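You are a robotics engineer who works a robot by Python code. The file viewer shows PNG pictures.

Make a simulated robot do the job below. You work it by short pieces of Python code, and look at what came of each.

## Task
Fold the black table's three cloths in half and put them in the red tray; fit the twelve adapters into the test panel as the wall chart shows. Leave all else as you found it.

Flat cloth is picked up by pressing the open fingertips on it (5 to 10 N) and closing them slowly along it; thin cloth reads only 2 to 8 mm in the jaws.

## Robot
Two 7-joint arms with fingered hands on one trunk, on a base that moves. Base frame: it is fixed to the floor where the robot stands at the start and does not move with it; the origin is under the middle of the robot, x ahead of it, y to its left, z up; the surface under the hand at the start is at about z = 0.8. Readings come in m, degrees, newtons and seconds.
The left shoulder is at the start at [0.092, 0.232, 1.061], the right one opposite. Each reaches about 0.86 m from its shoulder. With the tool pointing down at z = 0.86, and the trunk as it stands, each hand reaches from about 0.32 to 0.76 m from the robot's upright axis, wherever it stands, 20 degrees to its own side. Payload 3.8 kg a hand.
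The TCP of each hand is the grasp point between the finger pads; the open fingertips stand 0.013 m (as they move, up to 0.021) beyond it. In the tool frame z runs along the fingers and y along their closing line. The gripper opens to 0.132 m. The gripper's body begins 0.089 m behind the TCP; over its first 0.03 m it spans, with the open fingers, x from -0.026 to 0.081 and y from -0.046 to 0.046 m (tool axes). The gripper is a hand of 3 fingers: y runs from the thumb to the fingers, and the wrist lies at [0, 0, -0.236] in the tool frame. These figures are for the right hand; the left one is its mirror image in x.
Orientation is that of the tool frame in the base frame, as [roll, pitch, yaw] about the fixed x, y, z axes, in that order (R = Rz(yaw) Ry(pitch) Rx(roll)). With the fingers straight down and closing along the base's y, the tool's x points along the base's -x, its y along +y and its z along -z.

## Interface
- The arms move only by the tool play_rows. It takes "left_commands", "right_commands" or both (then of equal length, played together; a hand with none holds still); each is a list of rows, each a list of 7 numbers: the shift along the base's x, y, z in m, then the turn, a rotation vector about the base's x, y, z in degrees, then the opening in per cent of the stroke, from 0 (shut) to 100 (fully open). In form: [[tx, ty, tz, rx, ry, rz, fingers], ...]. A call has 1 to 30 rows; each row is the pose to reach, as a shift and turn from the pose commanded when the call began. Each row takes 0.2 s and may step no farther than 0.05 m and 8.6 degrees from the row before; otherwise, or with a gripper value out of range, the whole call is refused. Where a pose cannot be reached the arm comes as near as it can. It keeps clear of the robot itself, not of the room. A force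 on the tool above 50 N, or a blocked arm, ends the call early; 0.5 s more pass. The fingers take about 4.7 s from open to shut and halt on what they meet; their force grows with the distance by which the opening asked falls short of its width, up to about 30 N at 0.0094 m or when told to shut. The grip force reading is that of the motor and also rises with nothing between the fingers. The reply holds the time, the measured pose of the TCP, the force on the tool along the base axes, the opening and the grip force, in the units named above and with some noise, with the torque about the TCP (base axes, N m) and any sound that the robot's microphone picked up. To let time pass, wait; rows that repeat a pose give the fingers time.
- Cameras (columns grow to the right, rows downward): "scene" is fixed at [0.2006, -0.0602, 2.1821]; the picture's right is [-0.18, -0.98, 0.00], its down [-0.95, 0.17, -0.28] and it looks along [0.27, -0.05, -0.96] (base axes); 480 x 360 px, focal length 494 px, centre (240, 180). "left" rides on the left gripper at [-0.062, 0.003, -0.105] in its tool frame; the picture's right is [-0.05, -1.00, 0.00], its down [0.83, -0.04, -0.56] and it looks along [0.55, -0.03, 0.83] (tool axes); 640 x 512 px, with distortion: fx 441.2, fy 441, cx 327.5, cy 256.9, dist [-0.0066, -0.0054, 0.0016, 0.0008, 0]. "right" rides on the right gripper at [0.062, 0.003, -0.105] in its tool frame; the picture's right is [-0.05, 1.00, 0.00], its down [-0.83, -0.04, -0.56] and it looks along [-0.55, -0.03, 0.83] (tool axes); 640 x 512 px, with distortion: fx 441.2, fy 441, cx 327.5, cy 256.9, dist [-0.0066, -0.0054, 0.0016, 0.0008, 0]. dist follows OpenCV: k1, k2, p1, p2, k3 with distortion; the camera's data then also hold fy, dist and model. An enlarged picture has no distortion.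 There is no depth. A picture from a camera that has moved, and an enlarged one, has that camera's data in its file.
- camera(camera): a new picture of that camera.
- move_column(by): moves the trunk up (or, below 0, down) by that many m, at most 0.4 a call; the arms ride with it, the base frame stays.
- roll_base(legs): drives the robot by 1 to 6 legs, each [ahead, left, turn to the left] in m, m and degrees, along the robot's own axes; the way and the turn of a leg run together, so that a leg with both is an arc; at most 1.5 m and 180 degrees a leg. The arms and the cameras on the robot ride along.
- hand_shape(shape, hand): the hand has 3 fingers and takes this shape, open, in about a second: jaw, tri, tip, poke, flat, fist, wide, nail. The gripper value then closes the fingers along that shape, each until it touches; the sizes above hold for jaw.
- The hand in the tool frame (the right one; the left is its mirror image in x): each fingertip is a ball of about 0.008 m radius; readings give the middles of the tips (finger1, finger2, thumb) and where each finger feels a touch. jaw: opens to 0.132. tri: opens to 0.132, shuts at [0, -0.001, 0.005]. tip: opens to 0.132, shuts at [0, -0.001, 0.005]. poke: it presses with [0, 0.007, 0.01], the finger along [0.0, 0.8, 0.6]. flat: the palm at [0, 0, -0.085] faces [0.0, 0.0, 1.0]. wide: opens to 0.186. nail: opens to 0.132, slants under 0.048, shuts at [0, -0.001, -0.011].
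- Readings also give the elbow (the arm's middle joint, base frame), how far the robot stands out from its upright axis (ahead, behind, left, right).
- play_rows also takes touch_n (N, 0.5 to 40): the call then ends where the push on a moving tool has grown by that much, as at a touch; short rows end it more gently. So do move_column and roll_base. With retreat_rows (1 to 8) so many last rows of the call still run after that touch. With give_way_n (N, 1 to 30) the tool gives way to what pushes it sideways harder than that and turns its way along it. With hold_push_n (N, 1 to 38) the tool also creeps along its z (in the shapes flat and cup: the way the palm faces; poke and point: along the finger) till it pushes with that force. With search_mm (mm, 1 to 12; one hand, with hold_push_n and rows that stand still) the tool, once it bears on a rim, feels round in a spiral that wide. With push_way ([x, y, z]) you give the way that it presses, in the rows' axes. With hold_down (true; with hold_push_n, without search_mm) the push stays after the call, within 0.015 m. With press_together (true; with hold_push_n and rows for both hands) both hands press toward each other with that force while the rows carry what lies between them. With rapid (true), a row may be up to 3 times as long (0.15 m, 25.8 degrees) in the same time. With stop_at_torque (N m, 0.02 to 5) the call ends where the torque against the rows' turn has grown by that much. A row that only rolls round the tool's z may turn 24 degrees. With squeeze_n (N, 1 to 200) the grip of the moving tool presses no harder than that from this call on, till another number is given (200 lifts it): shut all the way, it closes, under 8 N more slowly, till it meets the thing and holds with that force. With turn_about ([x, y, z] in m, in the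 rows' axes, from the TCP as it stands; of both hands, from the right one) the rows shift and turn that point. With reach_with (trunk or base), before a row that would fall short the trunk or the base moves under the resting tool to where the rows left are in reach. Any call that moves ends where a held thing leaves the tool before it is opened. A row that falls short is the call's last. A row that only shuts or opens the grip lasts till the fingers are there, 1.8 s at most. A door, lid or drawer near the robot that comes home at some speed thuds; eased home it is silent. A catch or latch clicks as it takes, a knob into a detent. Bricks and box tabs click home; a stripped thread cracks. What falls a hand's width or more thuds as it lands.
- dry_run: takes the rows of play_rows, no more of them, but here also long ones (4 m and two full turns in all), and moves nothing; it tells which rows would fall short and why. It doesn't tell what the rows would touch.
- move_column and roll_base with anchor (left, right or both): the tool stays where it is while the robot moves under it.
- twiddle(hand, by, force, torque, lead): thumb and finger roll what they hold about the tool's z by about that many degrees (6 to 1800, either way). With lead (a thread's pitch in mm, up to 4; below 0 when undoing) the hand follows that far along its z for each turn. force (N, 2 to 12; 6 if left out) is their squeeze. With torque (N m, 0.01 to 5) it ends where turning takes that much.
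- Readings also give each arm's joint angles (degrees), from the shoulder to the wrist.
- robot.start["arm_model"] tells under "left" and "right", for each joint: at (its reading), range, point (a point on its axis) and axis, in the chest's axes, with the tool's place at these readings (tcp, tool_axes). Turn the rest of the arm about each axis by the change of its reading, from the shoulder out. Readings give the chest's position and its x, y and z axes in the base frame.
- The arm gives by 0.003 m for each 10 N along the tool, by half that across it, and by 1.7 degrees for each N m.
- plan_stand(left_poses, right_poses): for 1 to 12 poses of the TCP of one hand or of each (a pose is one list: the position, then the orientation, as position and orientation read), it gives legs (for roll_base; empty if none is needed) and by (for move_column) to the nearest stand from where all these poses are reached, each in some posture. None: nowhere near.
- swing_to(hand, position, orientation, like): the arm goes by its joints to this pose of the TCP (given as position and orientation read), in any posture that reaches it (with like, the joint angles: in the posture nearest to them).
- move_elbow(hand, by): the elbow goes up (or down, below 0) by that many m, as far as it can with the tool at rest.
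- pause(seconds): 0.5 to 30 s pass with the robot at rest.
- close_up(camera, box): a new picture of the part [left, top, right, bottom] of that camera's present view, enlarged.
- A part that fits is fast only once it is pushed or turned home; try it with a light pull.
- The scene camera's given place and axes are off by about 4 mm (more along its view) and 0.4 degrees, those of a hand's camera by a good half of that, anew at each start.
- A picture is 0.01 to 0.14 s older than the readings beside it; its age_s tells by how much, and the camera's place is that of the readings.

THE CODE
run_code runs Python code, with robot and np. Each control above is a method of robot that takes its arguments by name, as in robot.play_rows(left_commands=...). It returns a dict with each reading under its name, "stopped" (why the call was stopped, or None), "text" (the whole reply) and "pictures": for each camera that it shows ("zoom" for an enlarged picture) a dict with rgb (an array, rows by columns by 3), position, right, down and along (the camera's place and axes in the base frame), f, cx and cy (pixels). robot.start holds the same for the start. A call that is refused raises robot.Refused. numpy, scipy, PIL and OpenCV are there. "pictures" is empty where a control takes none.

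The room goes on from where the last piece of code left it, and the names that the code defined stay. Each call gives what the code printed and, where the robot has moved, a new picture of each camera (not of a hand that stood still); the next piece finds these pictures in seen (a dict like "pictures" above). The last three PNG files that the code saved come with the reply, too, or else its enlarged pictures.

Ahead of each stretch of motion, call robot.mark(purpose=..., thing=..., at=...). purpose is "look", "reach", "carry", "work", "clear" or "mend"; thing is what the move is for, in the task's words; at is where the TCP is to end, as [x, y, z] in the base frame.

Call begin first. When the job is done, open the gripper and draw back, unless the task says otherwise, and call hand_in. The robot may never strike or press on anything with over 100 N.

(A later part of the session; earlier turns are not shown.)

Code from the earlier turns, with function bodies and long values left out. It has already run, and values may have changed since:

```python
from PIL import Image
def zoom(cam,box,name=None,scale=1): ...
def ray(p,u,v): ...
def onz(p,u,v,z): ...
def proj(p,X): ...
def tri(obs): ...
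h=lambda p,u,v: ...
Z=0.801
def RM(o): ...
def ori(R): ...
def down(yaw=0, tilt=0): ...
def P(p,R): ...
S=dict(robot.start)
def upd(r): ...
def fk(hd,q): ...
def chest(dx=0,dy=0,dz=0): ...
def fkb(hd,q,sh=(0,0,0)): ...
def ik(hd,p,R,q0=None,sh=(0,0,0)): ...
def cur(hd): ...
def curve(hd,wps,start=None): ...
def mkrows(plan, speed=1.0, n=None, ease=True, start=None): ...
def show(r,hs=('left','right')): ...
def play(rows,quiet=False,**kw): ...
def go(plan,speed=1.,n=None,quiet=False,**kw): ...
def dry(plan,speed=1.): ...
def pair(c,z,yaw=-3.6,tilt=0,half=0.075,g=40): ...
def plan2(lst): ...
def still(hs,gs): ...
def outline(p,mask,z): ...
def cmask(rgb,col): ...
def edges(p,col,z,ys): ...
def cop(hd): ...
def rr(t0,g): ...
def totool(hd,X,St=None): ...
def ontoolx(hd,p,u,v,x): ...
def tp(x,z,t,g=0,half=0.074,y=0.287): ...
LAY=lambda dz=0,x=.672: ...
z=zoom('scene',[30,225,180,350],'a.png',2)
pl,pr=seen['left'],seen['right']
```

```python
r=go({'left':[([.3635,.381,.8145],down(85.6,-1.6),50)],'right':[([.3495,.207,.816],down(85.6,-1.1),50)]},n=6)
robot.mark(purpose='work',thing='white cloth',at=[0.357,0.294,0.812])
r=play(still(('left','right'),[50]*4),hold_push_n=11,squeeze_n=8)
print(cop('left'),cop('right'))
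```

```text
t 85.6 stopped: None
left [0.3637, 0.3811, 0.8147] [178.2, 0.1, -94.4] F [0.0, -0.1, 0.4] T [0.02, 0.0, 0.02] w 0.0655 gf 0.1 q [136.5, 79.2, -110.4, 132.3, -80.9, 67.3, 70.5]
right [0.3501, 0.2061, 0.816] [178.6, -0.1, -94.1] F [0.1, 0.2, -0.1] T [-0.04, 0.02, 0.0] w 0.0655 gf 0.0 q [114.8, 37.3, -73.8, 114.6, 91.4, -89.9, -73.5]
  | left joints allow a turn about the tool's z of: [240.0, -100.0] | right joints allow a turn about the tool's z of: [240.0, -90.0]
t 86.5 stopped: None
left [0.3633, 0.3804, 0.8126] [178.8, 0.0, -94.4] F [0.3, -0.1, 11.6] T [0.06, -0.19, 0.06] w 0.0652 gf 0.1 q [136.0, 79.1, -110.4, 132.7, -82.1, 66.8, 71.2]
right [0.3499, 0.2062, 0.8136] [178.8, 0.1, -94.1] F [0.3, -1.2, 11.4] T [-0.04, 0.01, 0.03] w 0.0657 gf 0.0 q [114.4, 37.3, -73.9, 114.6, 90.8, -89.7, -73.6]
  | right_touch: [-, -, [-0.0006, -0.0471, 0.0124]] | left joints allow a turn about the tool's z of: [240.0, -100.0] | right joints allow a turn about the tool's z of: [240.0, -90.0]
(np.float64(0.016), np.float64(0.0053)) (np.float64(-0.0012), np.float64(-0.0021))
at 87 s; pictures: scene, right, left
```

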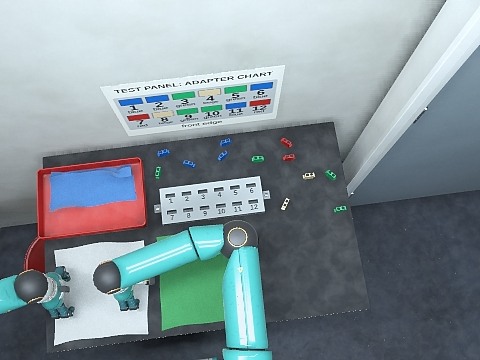

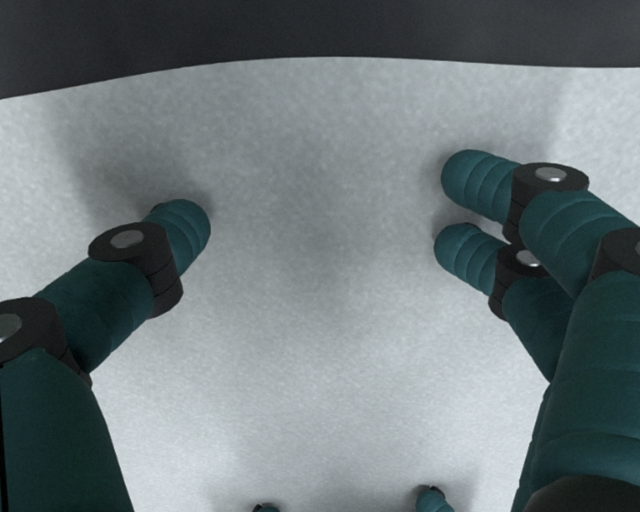

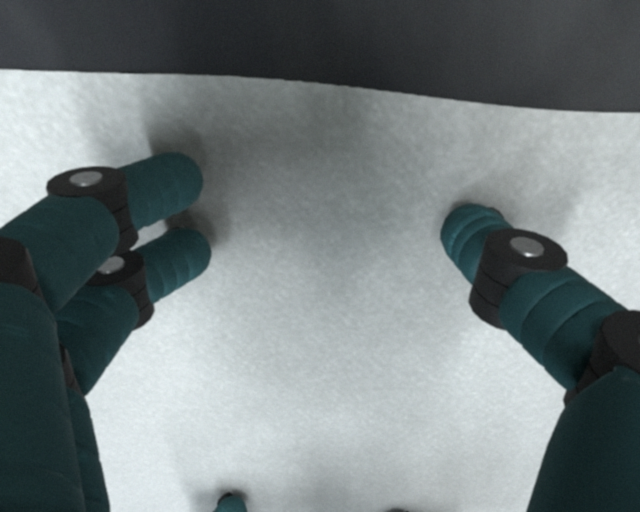

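```python
def pinchrows(g0,t0,t1,n=11):
    return [[0,0,0,0,float(t),0,float(g)] for t,g in zip(np.linspace(t0,t1,n),np.linspace(g0-4,0,n))]
r=play({'left_commands':pinchrows(50,-0.1,0.9),'right_commands':pinchrows(50,0.4,1.4)},hold_push_n=12,squeeze_n=9)
print(S['left_fingertips'],S['right_fingertips'],cop('left'),cop('right'))
z=zoom('scene',[30,225,180,350],'a.png',2)
edges(z,'white',Z,[.4,.375,.3,.22,.19])
```

```text
t 89.2 stopped: None
left [0.3682, 0.3793, 0.8119] [178.7, -0.4, -94.6] F [7.4, -0.6, 12.2] T [-0.04, -0.39, -0.01] w 0.0287 gf 9.3 q [135.7, 79.0, -110.1, 131.8, -81.6, 66.5, 70.2]
right [0.3534, 0.2065, 0.8124] [178.6, -0.1, -94.6] F [6.2, 0.0, 9.7] T [-0.04, -0.21, 0.0] w 0.0238 gf 8.9 q [114.4, 37.1, -74.0, 113.8, 90.9, -89.9, -73.6]
  | right_touch: [-, -, [-0.0016, -0.0197, 0.0129]] | left joints allow a turn about the tool's z of: [240.0, -100.0] | right joints allow a turn about the tool's z of: [250.0, -90.0]
[[-0.0127, 0.0159, 0.0019], [0.012, 0.0159, 0.0029], [0.0005, -0.0221, 0.0031]] [[0.0118, 0.0129, 0.0031], [-0.012, 0.0138, 0.0023], [0.0002, -0.0191, 0.0026]] (np.float64(0.0241), np.float64(-0.0026)) (np.float64(0.0133), np.float64(-0.0041))
0.4 0.2554 0.4661 mid 0.3607
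0.375 0.2563 0.4645 mid 0.3604
0.3 0.2503 0.4645 mid 0.3574
0.22 0.2459 0.4486 mid 0.3472
0.19 0.2411 0.4103 mid 0.3257
y range 0.04570950895495506 0.46270817132879233
at 89 s; pictures: scene, right, left, a.png
```

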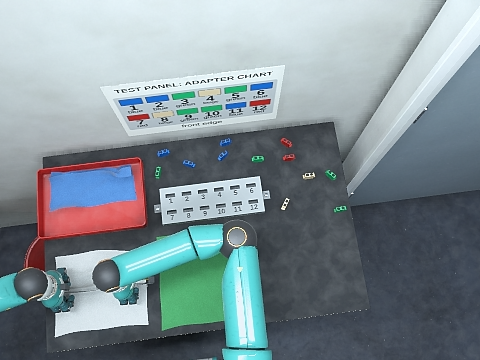

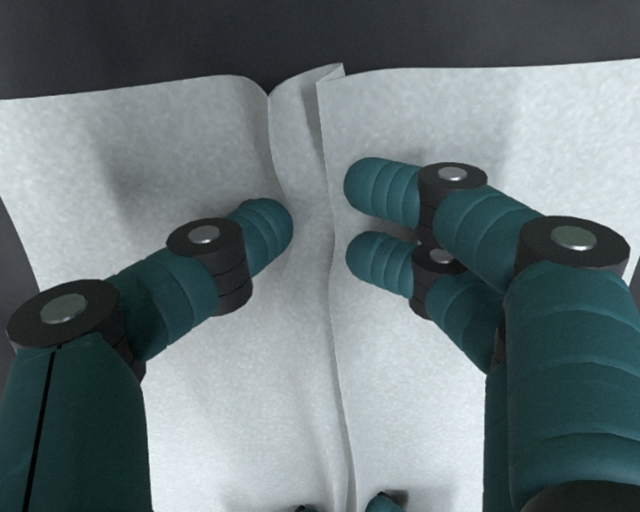

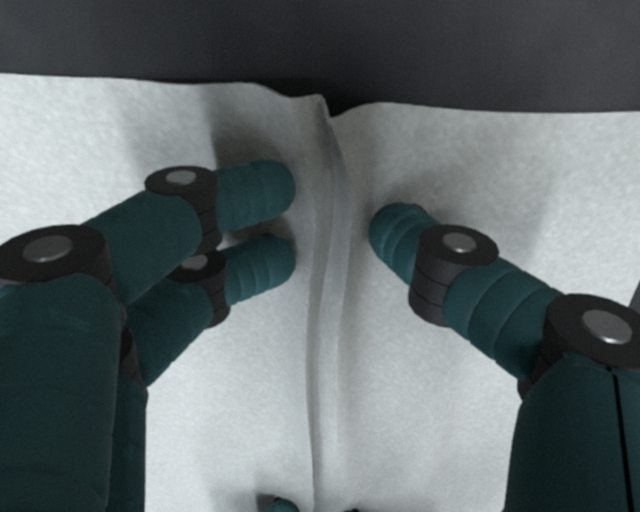

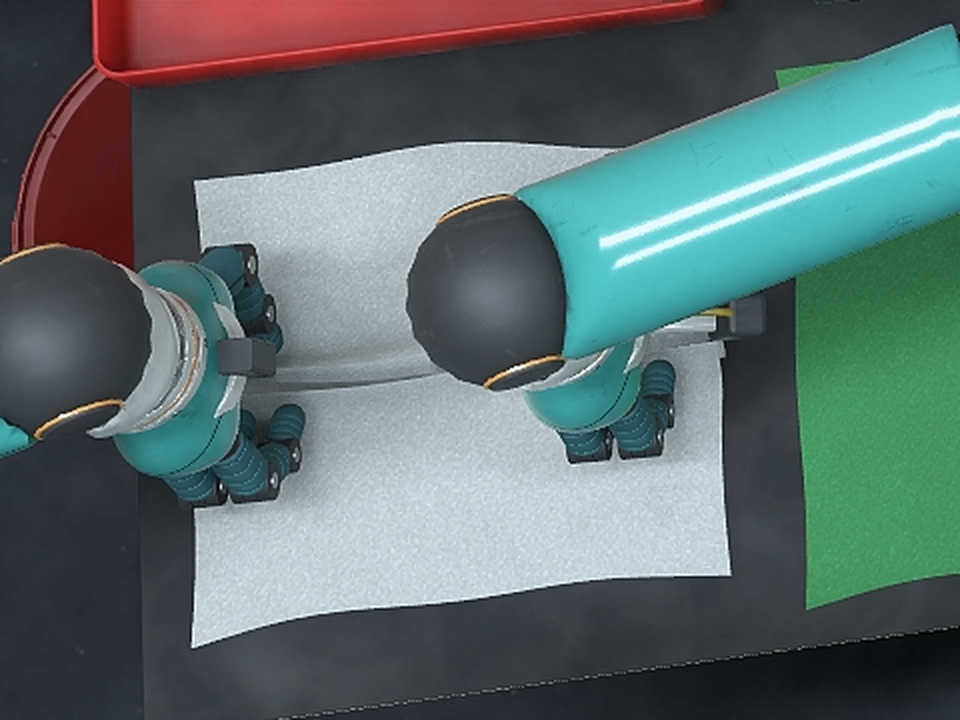

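```python
r=play({hd+'_commands':[[0,0,0,0,-0.5,0,0]]*6 for hd in('left','right')},hold_push_n=6,squeeze_n=13)
print(S['left_fingertips'],S['right_fingertips'],cop('left'),cop('right'))
z=zoom('scene',[30,225,180,350],'a.png',2)
edges(z,'white',Z,[.4,.375,.3,.22,.19])
```

```text
t 91.9 stopped: None
left [0.3646, 0.3797, 0.8108] [178.1, 0.1, -94.6] F [1.5, -1.5, 6.9] T [0.03, -0.08, 0.02] w 0.0097 gf 13.7 q [135.6, 78.6, -110.2, 131.9, -81.5, 67.0, 70.6]
right [0.3501, 0.2075, 0.8133] [177.7, 0.0, -94.3] F [0.5, 2.1, 5.8] T [-0.03, 0.01, 0.03] w 0.0136 gf 13.3 q [114.2, 37.1, -73.7, 113.7, 91.6, -89.8, -74.0]
  | left joints allow a turn about the tool's z of: [240.0, -100.0] | right joints allow a turn about the tool's z of: [240.0, -90.0]
[[-0.0121, 0.009, 0.0027], [0.012, 0.0081, 0.0031], [0.0004, -0.0086, 0.0018]] [[0.0122, 0.0116, 0.0038], [-0.0114, 0.0088, 0.0029], [0.0002, -0.0124, 0.0013]] (np.float64(0.0088), np.float64(0.0072)) (np.float64(-0.0028), np.float64(-0.0099))
0.4 0.2692 0.4522 mid 0.3607
0.375 0.2677 0.4512 mid 0.3594
0.3 0.257 0.4511 mid 0.354
0.22 0.2454 0.4053 mid 0.3253
0.19 0.2396 0.4111 mid 0.3253
y range 0.05886904267539595 0.4609706847979443
at 92 s; pictures: scene, right, left, a.png
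```

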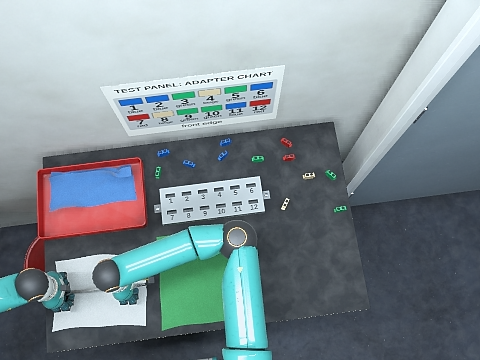

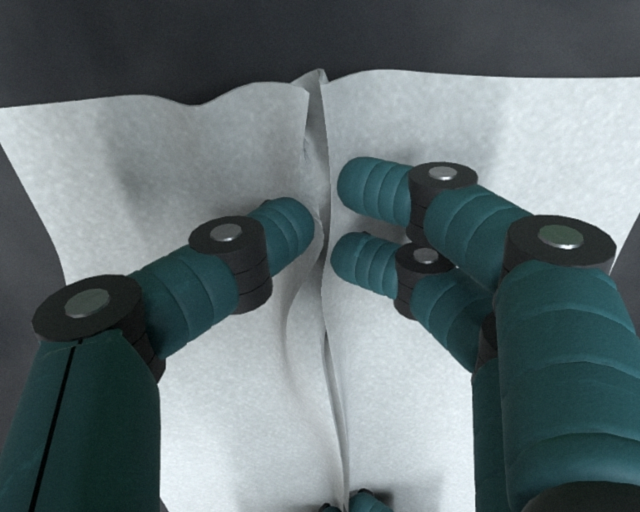

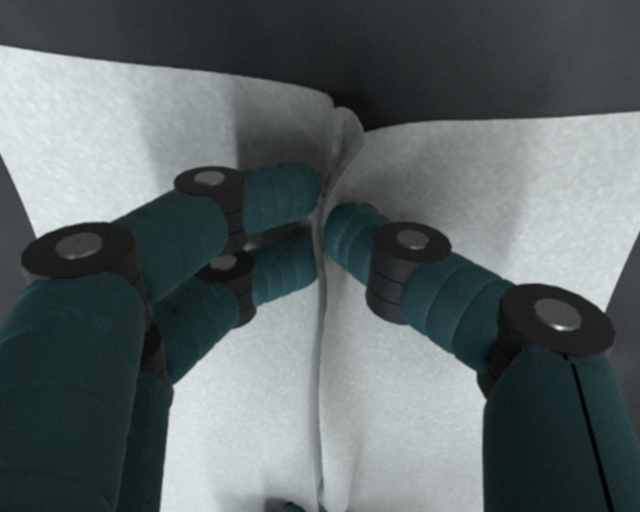

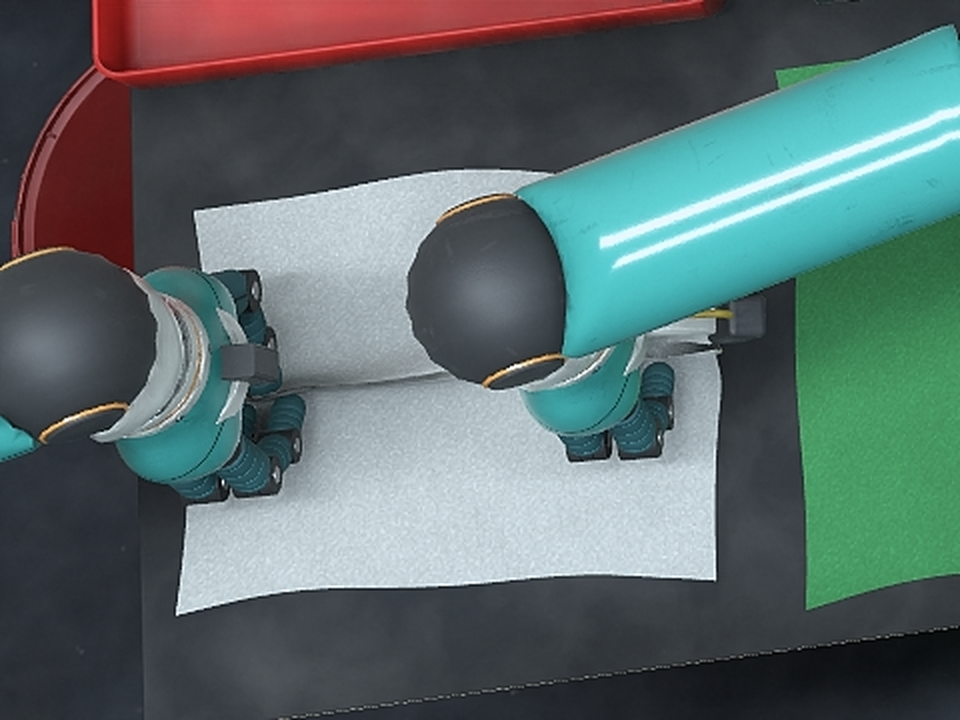

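```python
pl,pr=seen['left'],seen['right']
print('R',[onz(pr,*uv,Z)[:2] for uv in [(2,148),(30,205),(62,270),(613,268),(636,205)]])
print('L',[onz(pl,*uv,Z)[:2] for uv in [(2,157),(32,232),(638,235),(607,310)]])
robot.mark(purpose='work',thing='white cloth',at=[0.36,0.294,0.86])
pL,RL=cur('left');pR,RR_=cur('right')
r=go({'left':[(pL+[0,0,.002],RL,0),(pL+[0,0,.006],RL,0),(pL+[0.0,0,.045],down(86,0),0)],'right':[(pR+[0,0,.001],RR_,0),(pR+[0,0,.004],RR_,0),(pR+[0,0.0,.043],down(86,0),0)]},n=7,squeeze_n=15)
```

```text
R [array([0.4337, 0.1752]), array([0.4347, 0.1922]), array([0.4359, 0.2152]), array([0.2585, 0.2421]), array([0.2569, 0.2186])]
L [array([0.2725, 0.3989]), array([0.2713, 0.3745]), array([0.4551, 0.3717]), array([0.4551, 0.3427])]
t 93.9 stopped: None
left [0.3633, 0.3807, 0.8537] [179.6, -0.1, -94.0] F [0.1, -1.4, 0.2] T [0.04, 0.03, 0.0] w 0.0057 gf 14.8 q [140.1, 82.0, -106.5, 133.2, -76.5, 71.8, 70.1]
right [0.3502, 0.2066, 0.8528] [-179.8, -0.1, -94.2] F [0.1, 1.4, -0.4] T [-0.02, 0.03, 0.01] w 0.0063 gf 14.7 q [118.2, 37.9, -70.7, 115.1, 94.6, -92.9, -72.2]
  | left joints allow a turn about the tool's z of: [240.0, -100.0] | right joints allow a turn about the tool's z of: [270.0, -100.0]
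at 94 s; pictures: scene, right, left
```

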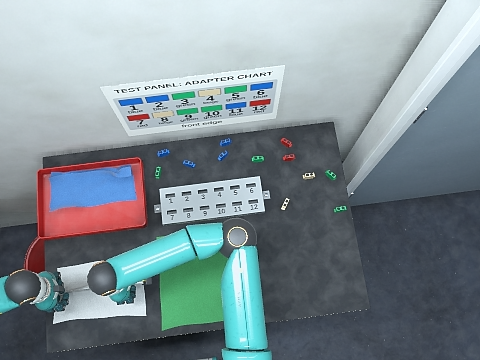

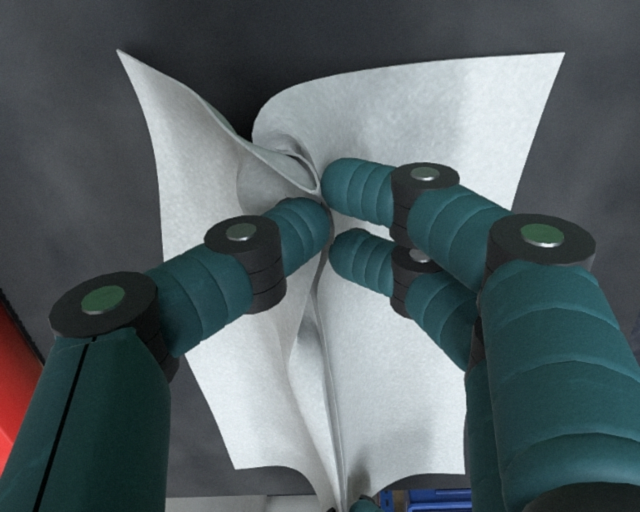

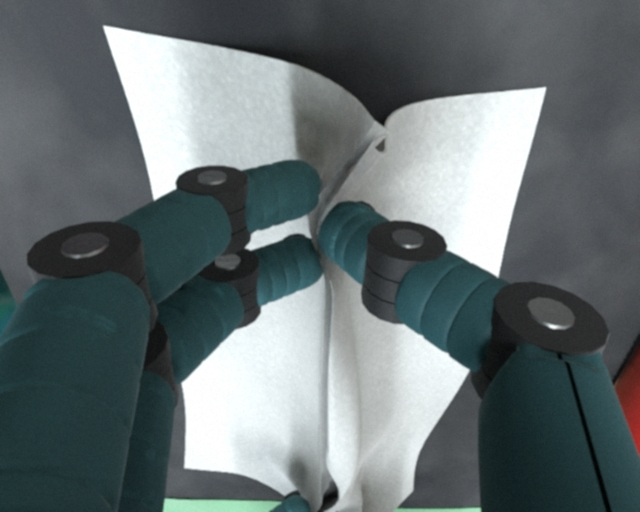

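```python
robot.mark(purpose='carry',thing='white cloth',at=[0.655,0.287,0.833])
def tp(x,z,t,g=0,half=0.0865,y=0.288): return pair((x,y),z,yaw=-3.3,tilt=t,half=half,g=g)
r=go(plan2([tp(.362,.915,0,y=.293),tp(.41,.945,0,y=.29),tp(.455,.937,0)]),n=7)
```

```text
t 95.8 stopped: None
left [0.4601, 0.3739, 0.9364] [-180.0, -0.1, -93.4] F [0.0, -1.0, 0.4] T [-0.02, 0.02, 0.01] w 0.0057 gf 14.8 q [144.4, 74.6, -102.0, 108.4, -65.6, 82.4, 54.9]
right [0.4494, 0.2021, 0.9371] [179.8, -0.1, -93.0] F [0.0, 1.1, -0.3] T [0.01, -0.01, 0.02] w 0.0043 gf 15.4 q [124.8, 38.6, -66.2, 92.3, 100.1, -100.8, -93.9]
  | left joints allow a turn about the tool's z of: [230.0, -120.0] | right joints allow a turn about the tool's z of: [270.0, -80.0]
at 96 s; pictures: scene, right, left
```

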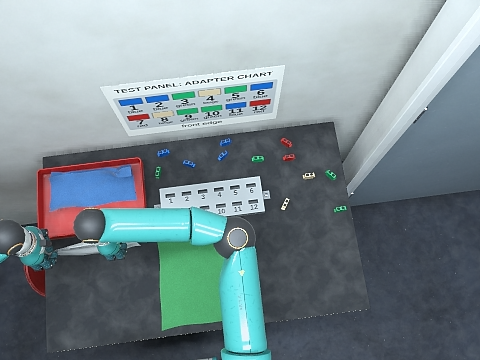

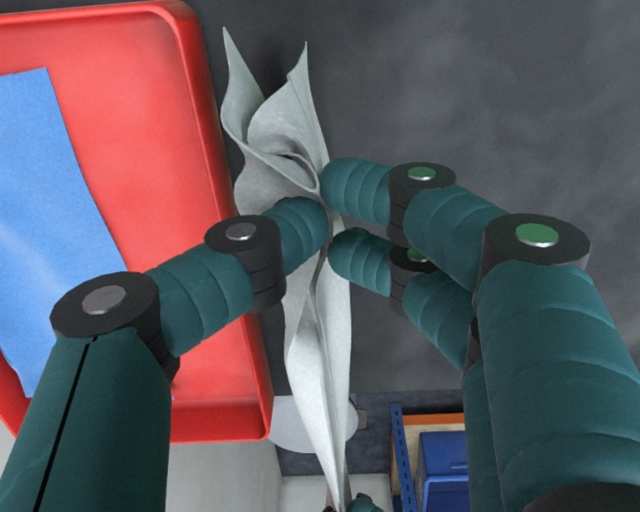

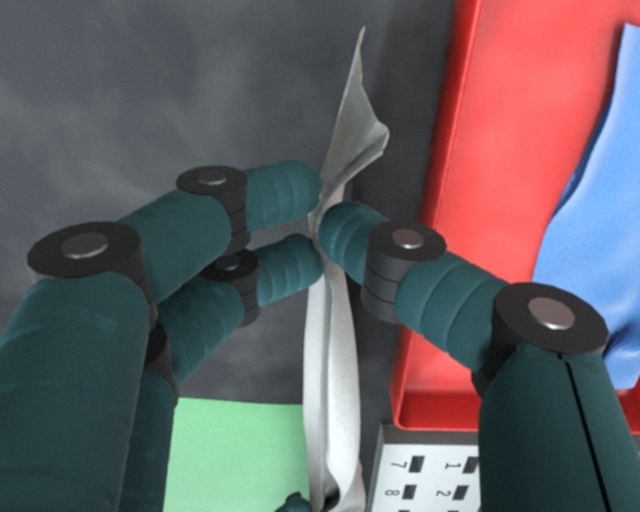

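```python
z=zoom('scene',[30,150,160,248],'a.png',2)
zoom('left',[440,0,640,400],'b.png')
```

```text
at 97 s; pictures: a.png, b.png
```

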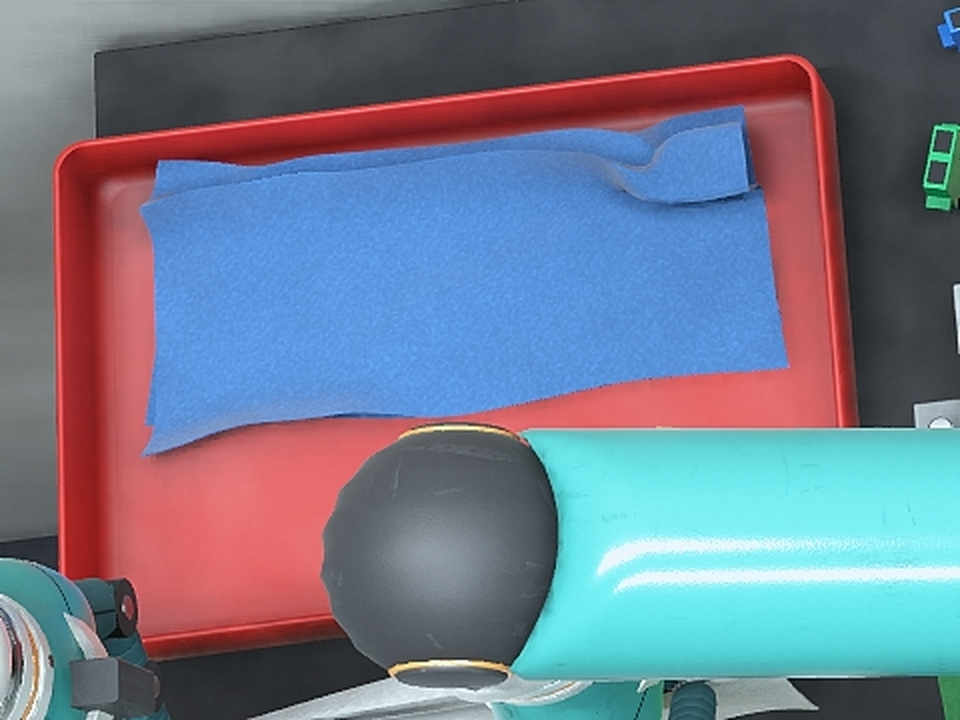

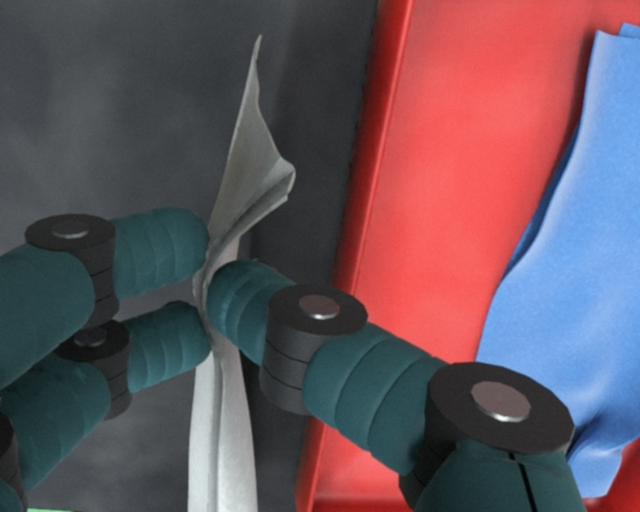

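```python
r=go(plan2([tp(.50,.91,4),tp(.545,.882,10),tp(.59,.863,17),tp(.63,.847,23),tp(.655,.834,27)]),n=13)
z=zoom('scene',[30,150,160,248],'a.png',2)
```

```text
t 100.1 stopped: None
left [0.6598, 0.3738, 0.8344] [-153.1, 1.3, -93.0] F [-0.1, -3.2, 0.1] T [0.0, 0.05, 0.03] w 0.0057 gf 15.0 q [130.3, 61.2, -108.1, 88.3, -95.5, 52.9, 56.6]
right [0.65, 0.202, 0.8342] [-152.8, 1.6, -92.8] F [-0.5, 3.0, 0.0] T [0.02, -0.08, 0.02] w 0.0045 gf 14.8 q [117.8, 32.0, -78.3, 72.2, 66.9, -76.5, -107.3]
  | left joints allow a turn about the tool's z of: [230.0, -110.0] | right joints allow a turn about the tool's z of: [340.0, -60.0]
at 100 s; pictures: scene, right, left, a.png
```

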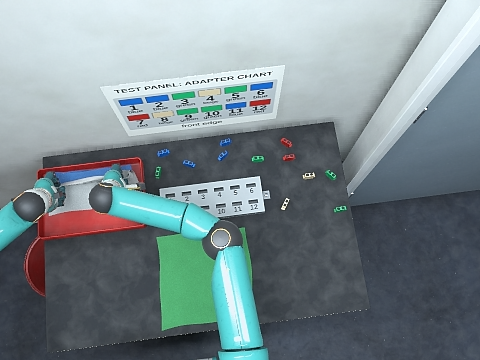

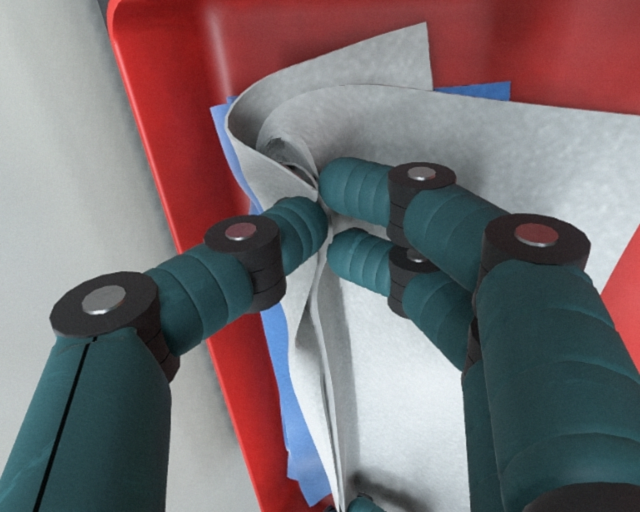

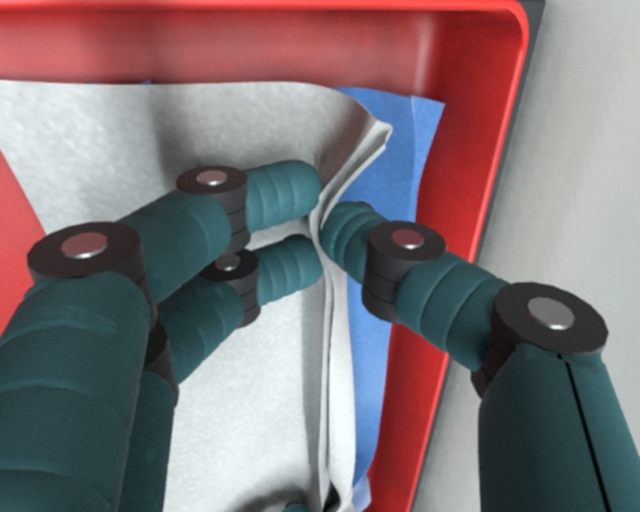

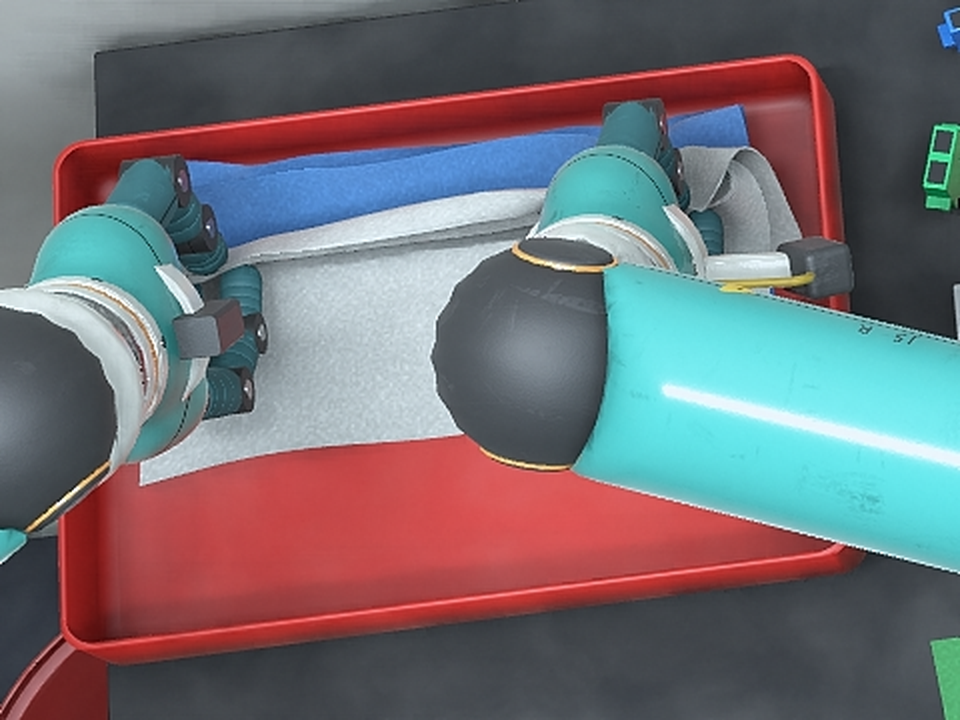

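```python
pl,pr=seen['left'],seen['right']
print([onz(pr,*uv,.815) for uv in [(427,22),(434,90),(640,118),(225,122),(258,140),(510,82)]])
zoom('right',[200,0,480,224],'a.png')
zoom('scene',[105,155,155,215],'b.png',2)
```

```text
[array([0.6292, 0.154 , 0.815 ]), array([0.6273, 0.1688, 0.815 ]), array([0.5843, 0.1738, 0.815 ]), array([0.6949, 0.1794, 0.815 ]), array([0.6831, 0.1847, 0.815 ]), array([0.6103, 0.1669, 0.815 ])]
at 100 s; pictures: a.png, b.png
```

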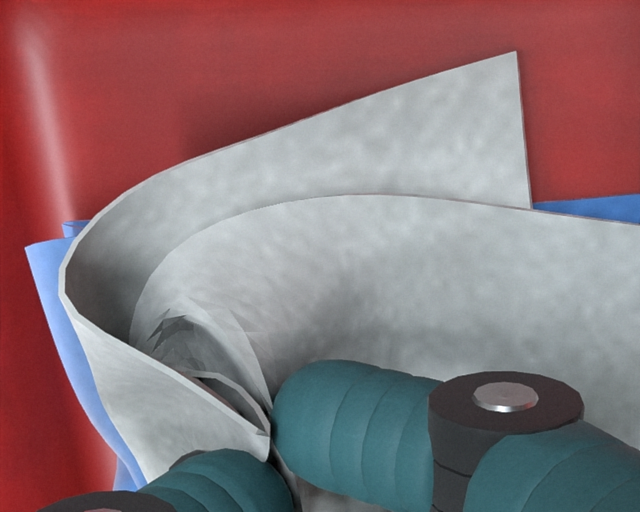

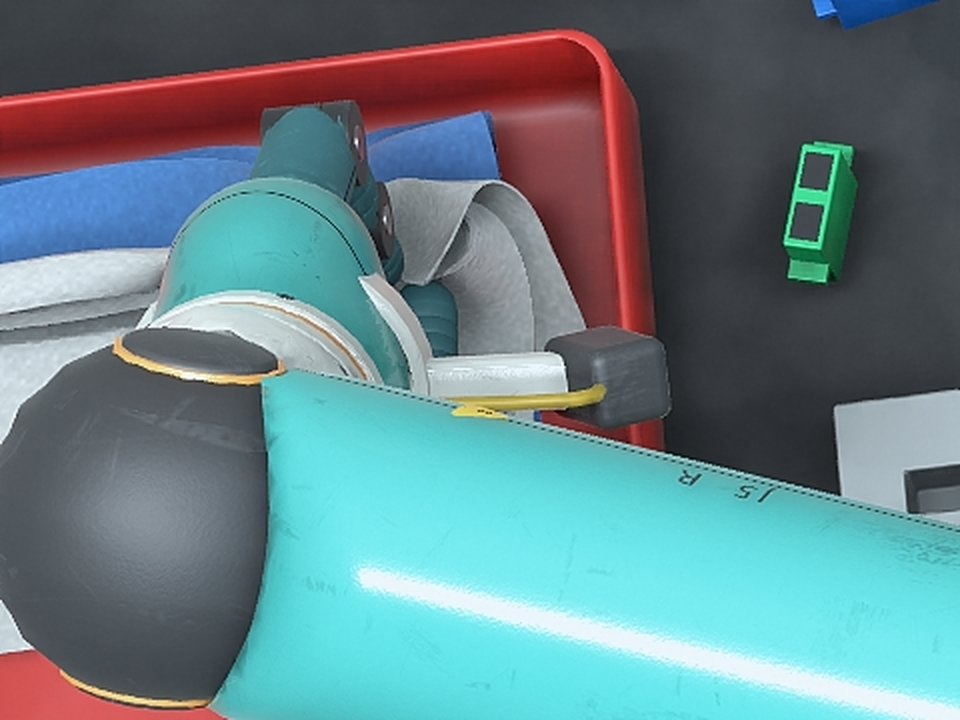

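```python
r=go(plan2([tp(.674,.834,28,half=0.087)]),n=4)
```

```text
t 101.3 stopped: None
left [0.6793, 0.3746, 0.8336] [-151.9, 1.6, -92.9] F [0.2, -4.5, 0.2] T [0.04, 0.11, 0.06] w 0.0057 gf 15.3 q [129.1, 59.2, -107.5, 83.8, -95.3, 52.1, 54.5]
right [0.669, 0.2024, 0.8335] [-152.3, 1.6, -93.0] F [-0.4, 4.1, -0.1] T [0.02, -0.08, 0.03] w 0.0045 gf 15.1 q [117.9, 30.0, -78.1, 66.5, 66.8, -75.1, -110.6]
  | left joints allow a turn about the tool's z of: [220.0, -120.0] | right joints allow a turn about the tool's z of: [340.0, -60.0]
at 101 s; pictures: scene, right, left
```

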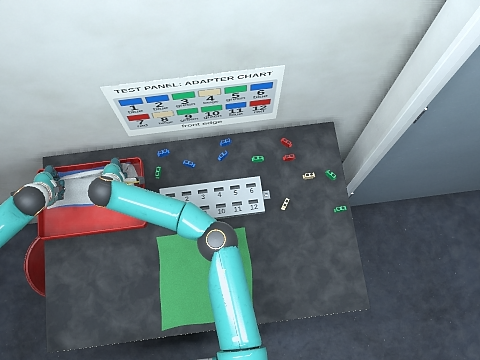

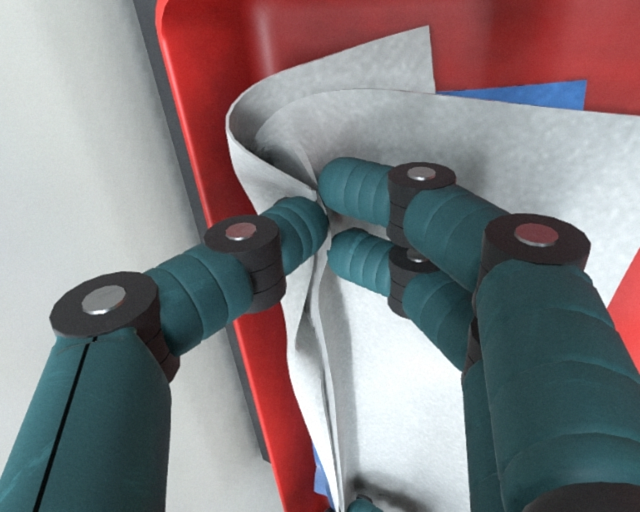

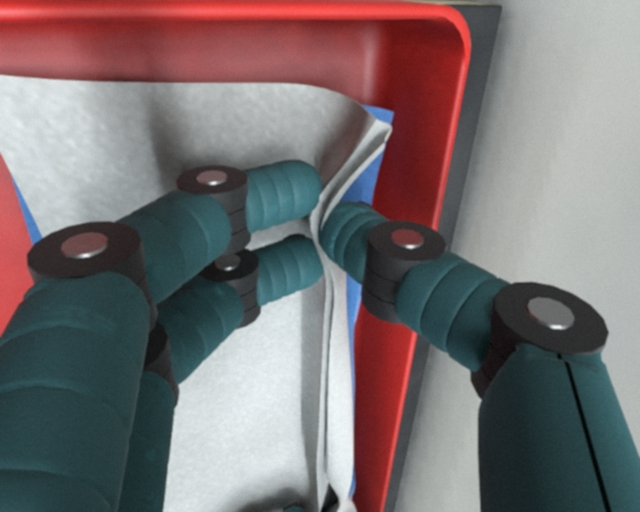

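```python
r=go(plan2([tp(.659,.832,28,half=0.086)]),n=3,quiet=True)
robot.mark(purpose='clear',thing='white cloth',at=[0.60,0.288,0.94])
r=go(plan2([tp(.659,.833,28,g=18)]),n=4,quiet=True)
r=go(plan2([tp(.66,.858,27,g=24),tp(.648,.90,20,g=36),tp(.60,.94,10,g=50)]),n=7)
z=zoom('scene',[30,150,160,248],'a.png',2)
```

```text
t 105.4 stopped: None
left [0.604, 0.3743, 0.9402] [-170.3, 0.8, -93.4] F [-0.2, 0.2, 0.3] T [-0.03, -0.01, 0.01] w 0.0658 gf 0.1 q [139.2, 62.0, -101.8, 80.7, -71.9, 78.3, 40.8]
right [0.5949, 0.2012, 0.9399] [-170.0, 0.6, -93.3] F [0.0, 0.0, -0.1] T [-0.01, 0.01, 0.0] w 0.065 gf 0.1 q [126.9, 31.3, -69.7, 63.6, 86.8, -95.8, -116.6]
  | left joints allow a turn about the tool's z of: [210.0, -140.0] | right joints allow a turn about the tool's z of: [290.0, -50.0]
at 105 s; pictures: scene, right, left, a.png
```

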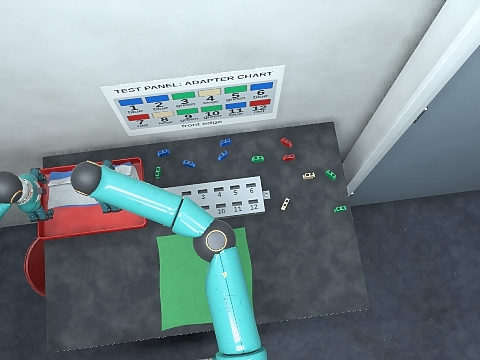

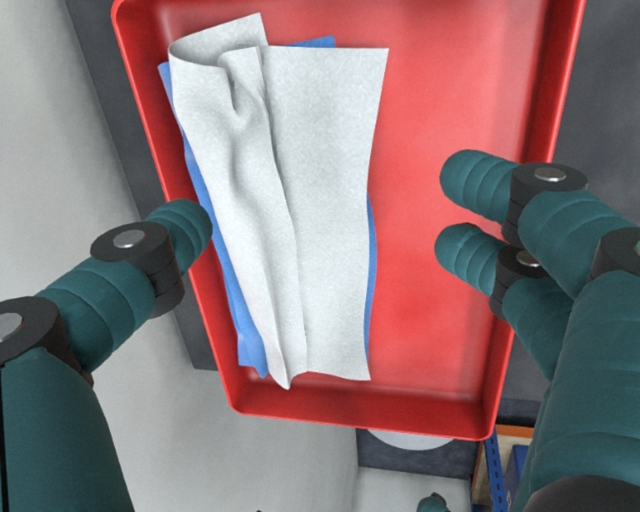

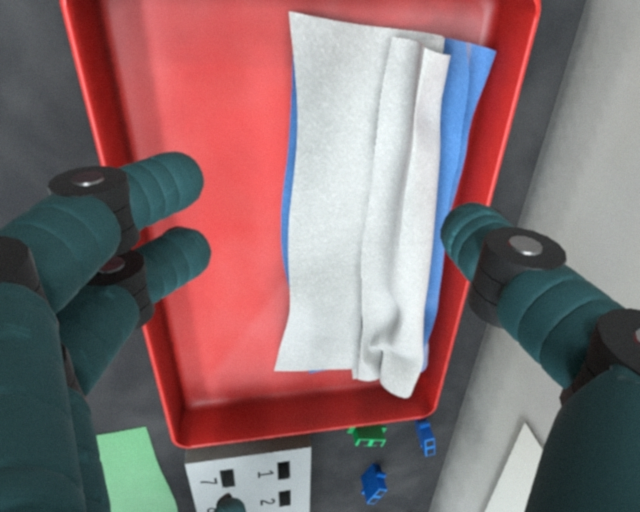

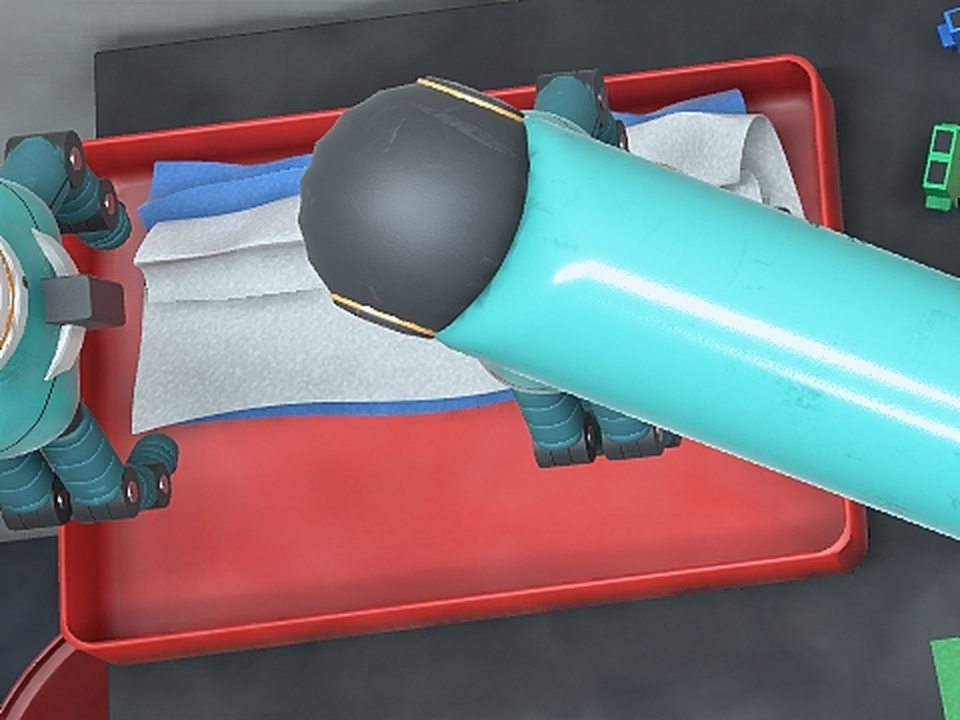

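```python
wa=zoom('right',[150,0,350,160],'a.png');wb=zoom('left',[340,300,450,410],'b.png');wc=zoom('right',[230,305,390,405],'c.png')
wd=zoom('left',[350,0,490,112])
```

```text
at 105 s; pictures: a.png, b.png, c.png
```

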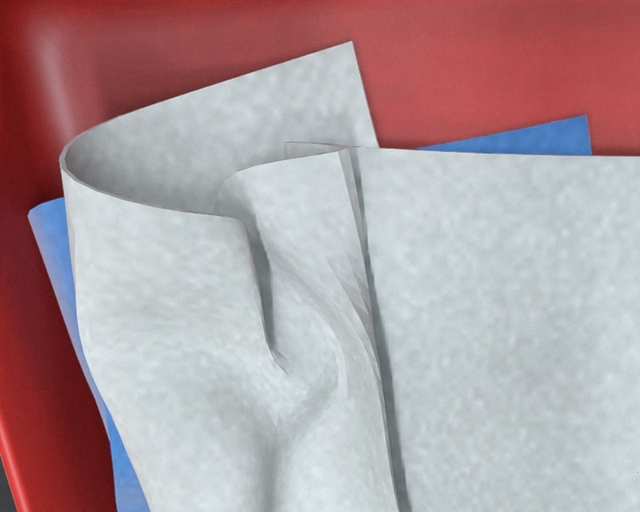

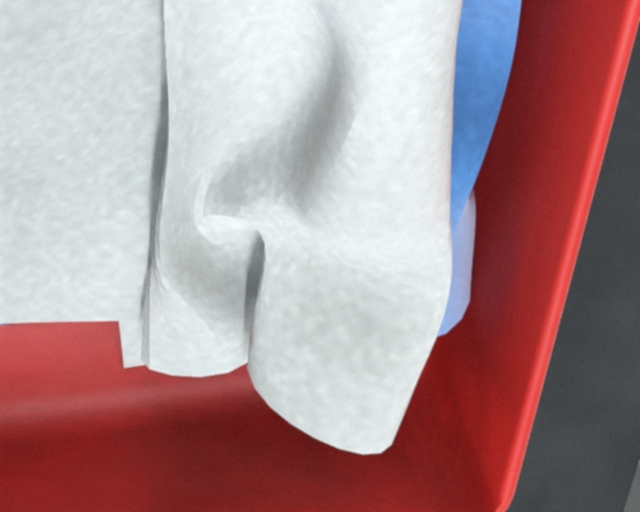

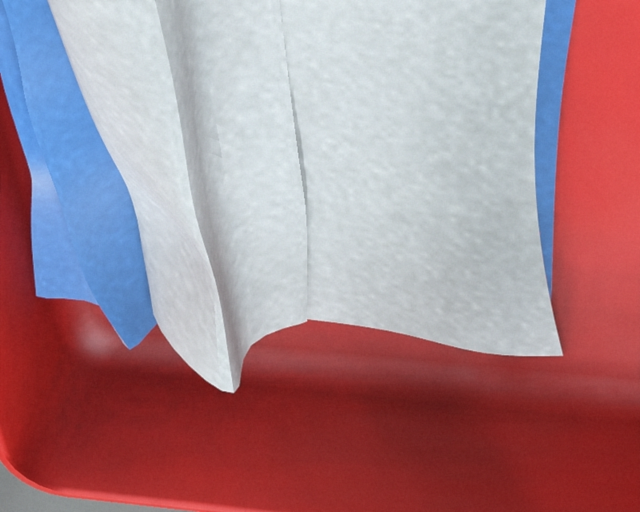

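```python
Image.fromarray(wd['rgb']).save('a.png')
we=zoom('left',[260,0,520,420],'b.png');wf=zoom('right',[140,0,420,400],'c.png')
```

```text
at 105 s; pictures: a.png, b.png, c.png
```

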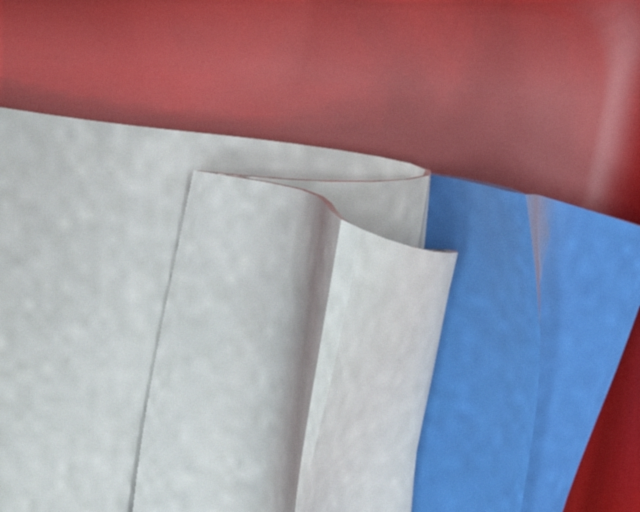

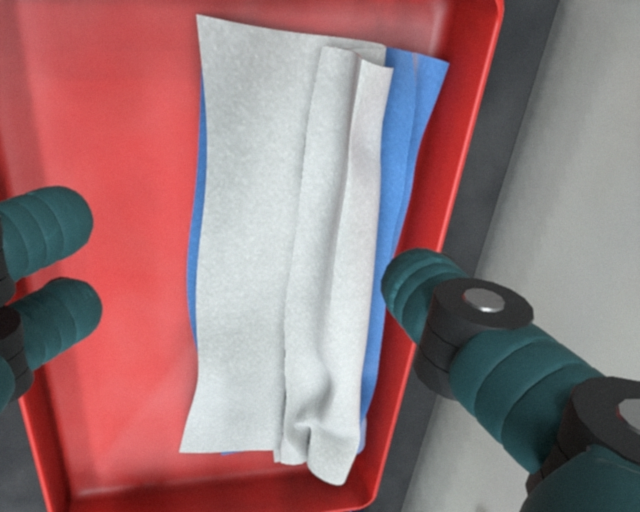

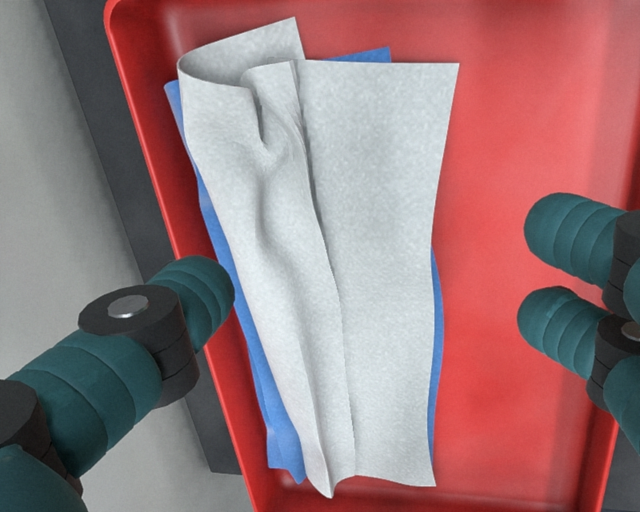

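```python
pl,pr=seen['left'],seen['right']
for nm,a,b in [('L top corner',(pl,290,12),(wc,563,355)),('L flap edge',(wd,193,171),(wc,307,320)),('L crest1',(wd,340,218),(wc,238,390)),('L crest2',(wd,457,252),(wc,232,392)),('L turn',(wd,430,175),(wc,157,325)),('L blue',(pl,495,50),(wc,36,296)),
  ('R top corner',(pl,275,371),(pr,389,48)),('R flap edge',(wb,148,369),(wa,341,151)),('R bottom corner',(wb,122,367),(wa,352,41)),('R pleat2',(wb,250,375),(wa,238,218)),('R loop',(wb,390,452),(wa,64,172)),('R dimple',(wb,262,233),(wa,272,352)),('blueR',(pl,318,373),(wa,587,115))]:
    X,e=tri([a,b]);print(nm,X,round(e[0],4))
print('flap line',[onz(wf,*uv,.822) for uv in [(305,130),(322,230),(340,310),(352,400)]])
print('far line',[onz(wf,*uv,.832) for uv in [(190,140),(222,230),(255,320),(290,410)]])
print('far line L',[onz(we,*uv,.832) for uv in [(385,120),(378,220),(368,320),(360,420)]])
print('flap line L',[onz(we,*uv,.822) for uv in [(310,120),(298,220),(286,320),(284,420)]])
```

```text
L top corner [0.6082 0.4176 0.8073] 0.0001
L flap edge [0.6577 0.406  0.8123] 0.0001
L crest1 [0.6669 0.4038 0.8323] 0.0003
L crest2 [0.6721 0.4014 0.8369] 0.0058
L turn [0.6856 0.405  0.816 ] 0.0021
L blue [0.7117 0.399  0.8163] 0.0003
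R top corner [0.5845 0.1769 0.8075] 0.0009
R flap edge [0.6467 0.1689 0.82  ] 0.0008
R bottom corner [0.6457 0.1555 0.8076] 0.0012
R pleat2 [0.6612 0.1753 0.8296] 0.0009
R loop [0.6816 0.1653 0.8405] 0.0005
R dimple [0.6644 0.1976 0.8206] 0.001
blueR [0.6141 0.1688 0.8075] 0.0024
flap line [array([0.646 , 0.1938, 0.822 ]), array([0.6465, 0.2367, 0.822 ]), array([0.6448, 0.2783, 0.822 ]), array([0.6471, 0.3354, 0.822 ])]
far line [array([0.6907, 0.192 , 0.832 ]), array([0.6881, 0.2308, 0.832 ]), array([0.6846, 0.2776, 0.832 ]), array([0.679, 0.335, 0.832])]
far line L [array([0.68  , 0.3806, 0.832 ]), array([0.6831, 0.3367, 0.832 ]), array([0.6852, 0.2817, 0.832 ]), array([0.6893, 0.2106, 0.832 ])]
flap line L [array([0.6514, 0.3797, 0.822 ]), array([0.6485, 0.3353, 0.822 ]), array([0.6448, 0.28  , 0.822 ]), array([0.6462, 0.2084, 0.822 ])]
at 105 s; pictures: none, as the robot has not moved
```

```python
robot.mark(purpose='mend',thing='white cloth',at=[0.665,0.293,0.832])
pl_={'left':[([.665,.374,.875],down(86.7,8),23),([.671,.374,.85],down(86.7,8),23),([.671,.374,.8315],down(86.7,8),23)],
     'right':[([.653,.213,.875],down(88,10),24),([.658,.213,.85],down(88,10),24),([.658,.213,.831],down(88,10),24)]}
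dry(pl_,0.5)
r=go(pl_,n=9)
```

```text
8 every row is in reach
left fingertips at the last pose, as now bent (base frame): [[0.634, 0.388, 0.821], [0.631, 0.364, 0.821], [0.714, 0.372, 0.834]]
right fingertips at the last pose, as now bent (base frame): [[0.619, 0.203, 0.819], [0.619, 0.227, 0.819], [0.7, 0.212, 0.834]]
t 107.5 stopped: None
left [0.6717, 0.3743, 0.8317] [-171.8, 0.1, -93.3] F [0.0, 0.1, 0.4] T [-0.02, 0.02, 0.01] w 0.0295 gf 0.1 q [125.3, 49.1, -101.0, 57.9, -72.4, 71.8, 29.6]
right [0.6581, 0.2135, 0.8311] [-170.2, 0.3, -92.3] F [-0.1, 0.2, 0.0] T [-0.02, -0.01, 0.0] w 0.0308 gf 0.1 q [120.5, 16.8, -71.9, 34.8, 80.6, -84.9, -133.5]
  | left joints allow a turn about the tool's z of: [200.0, -150.0] | right joints allow a turn about the tool's z of: [300.0, -30.0]
at 108 s; pictures: scene, right, left
```

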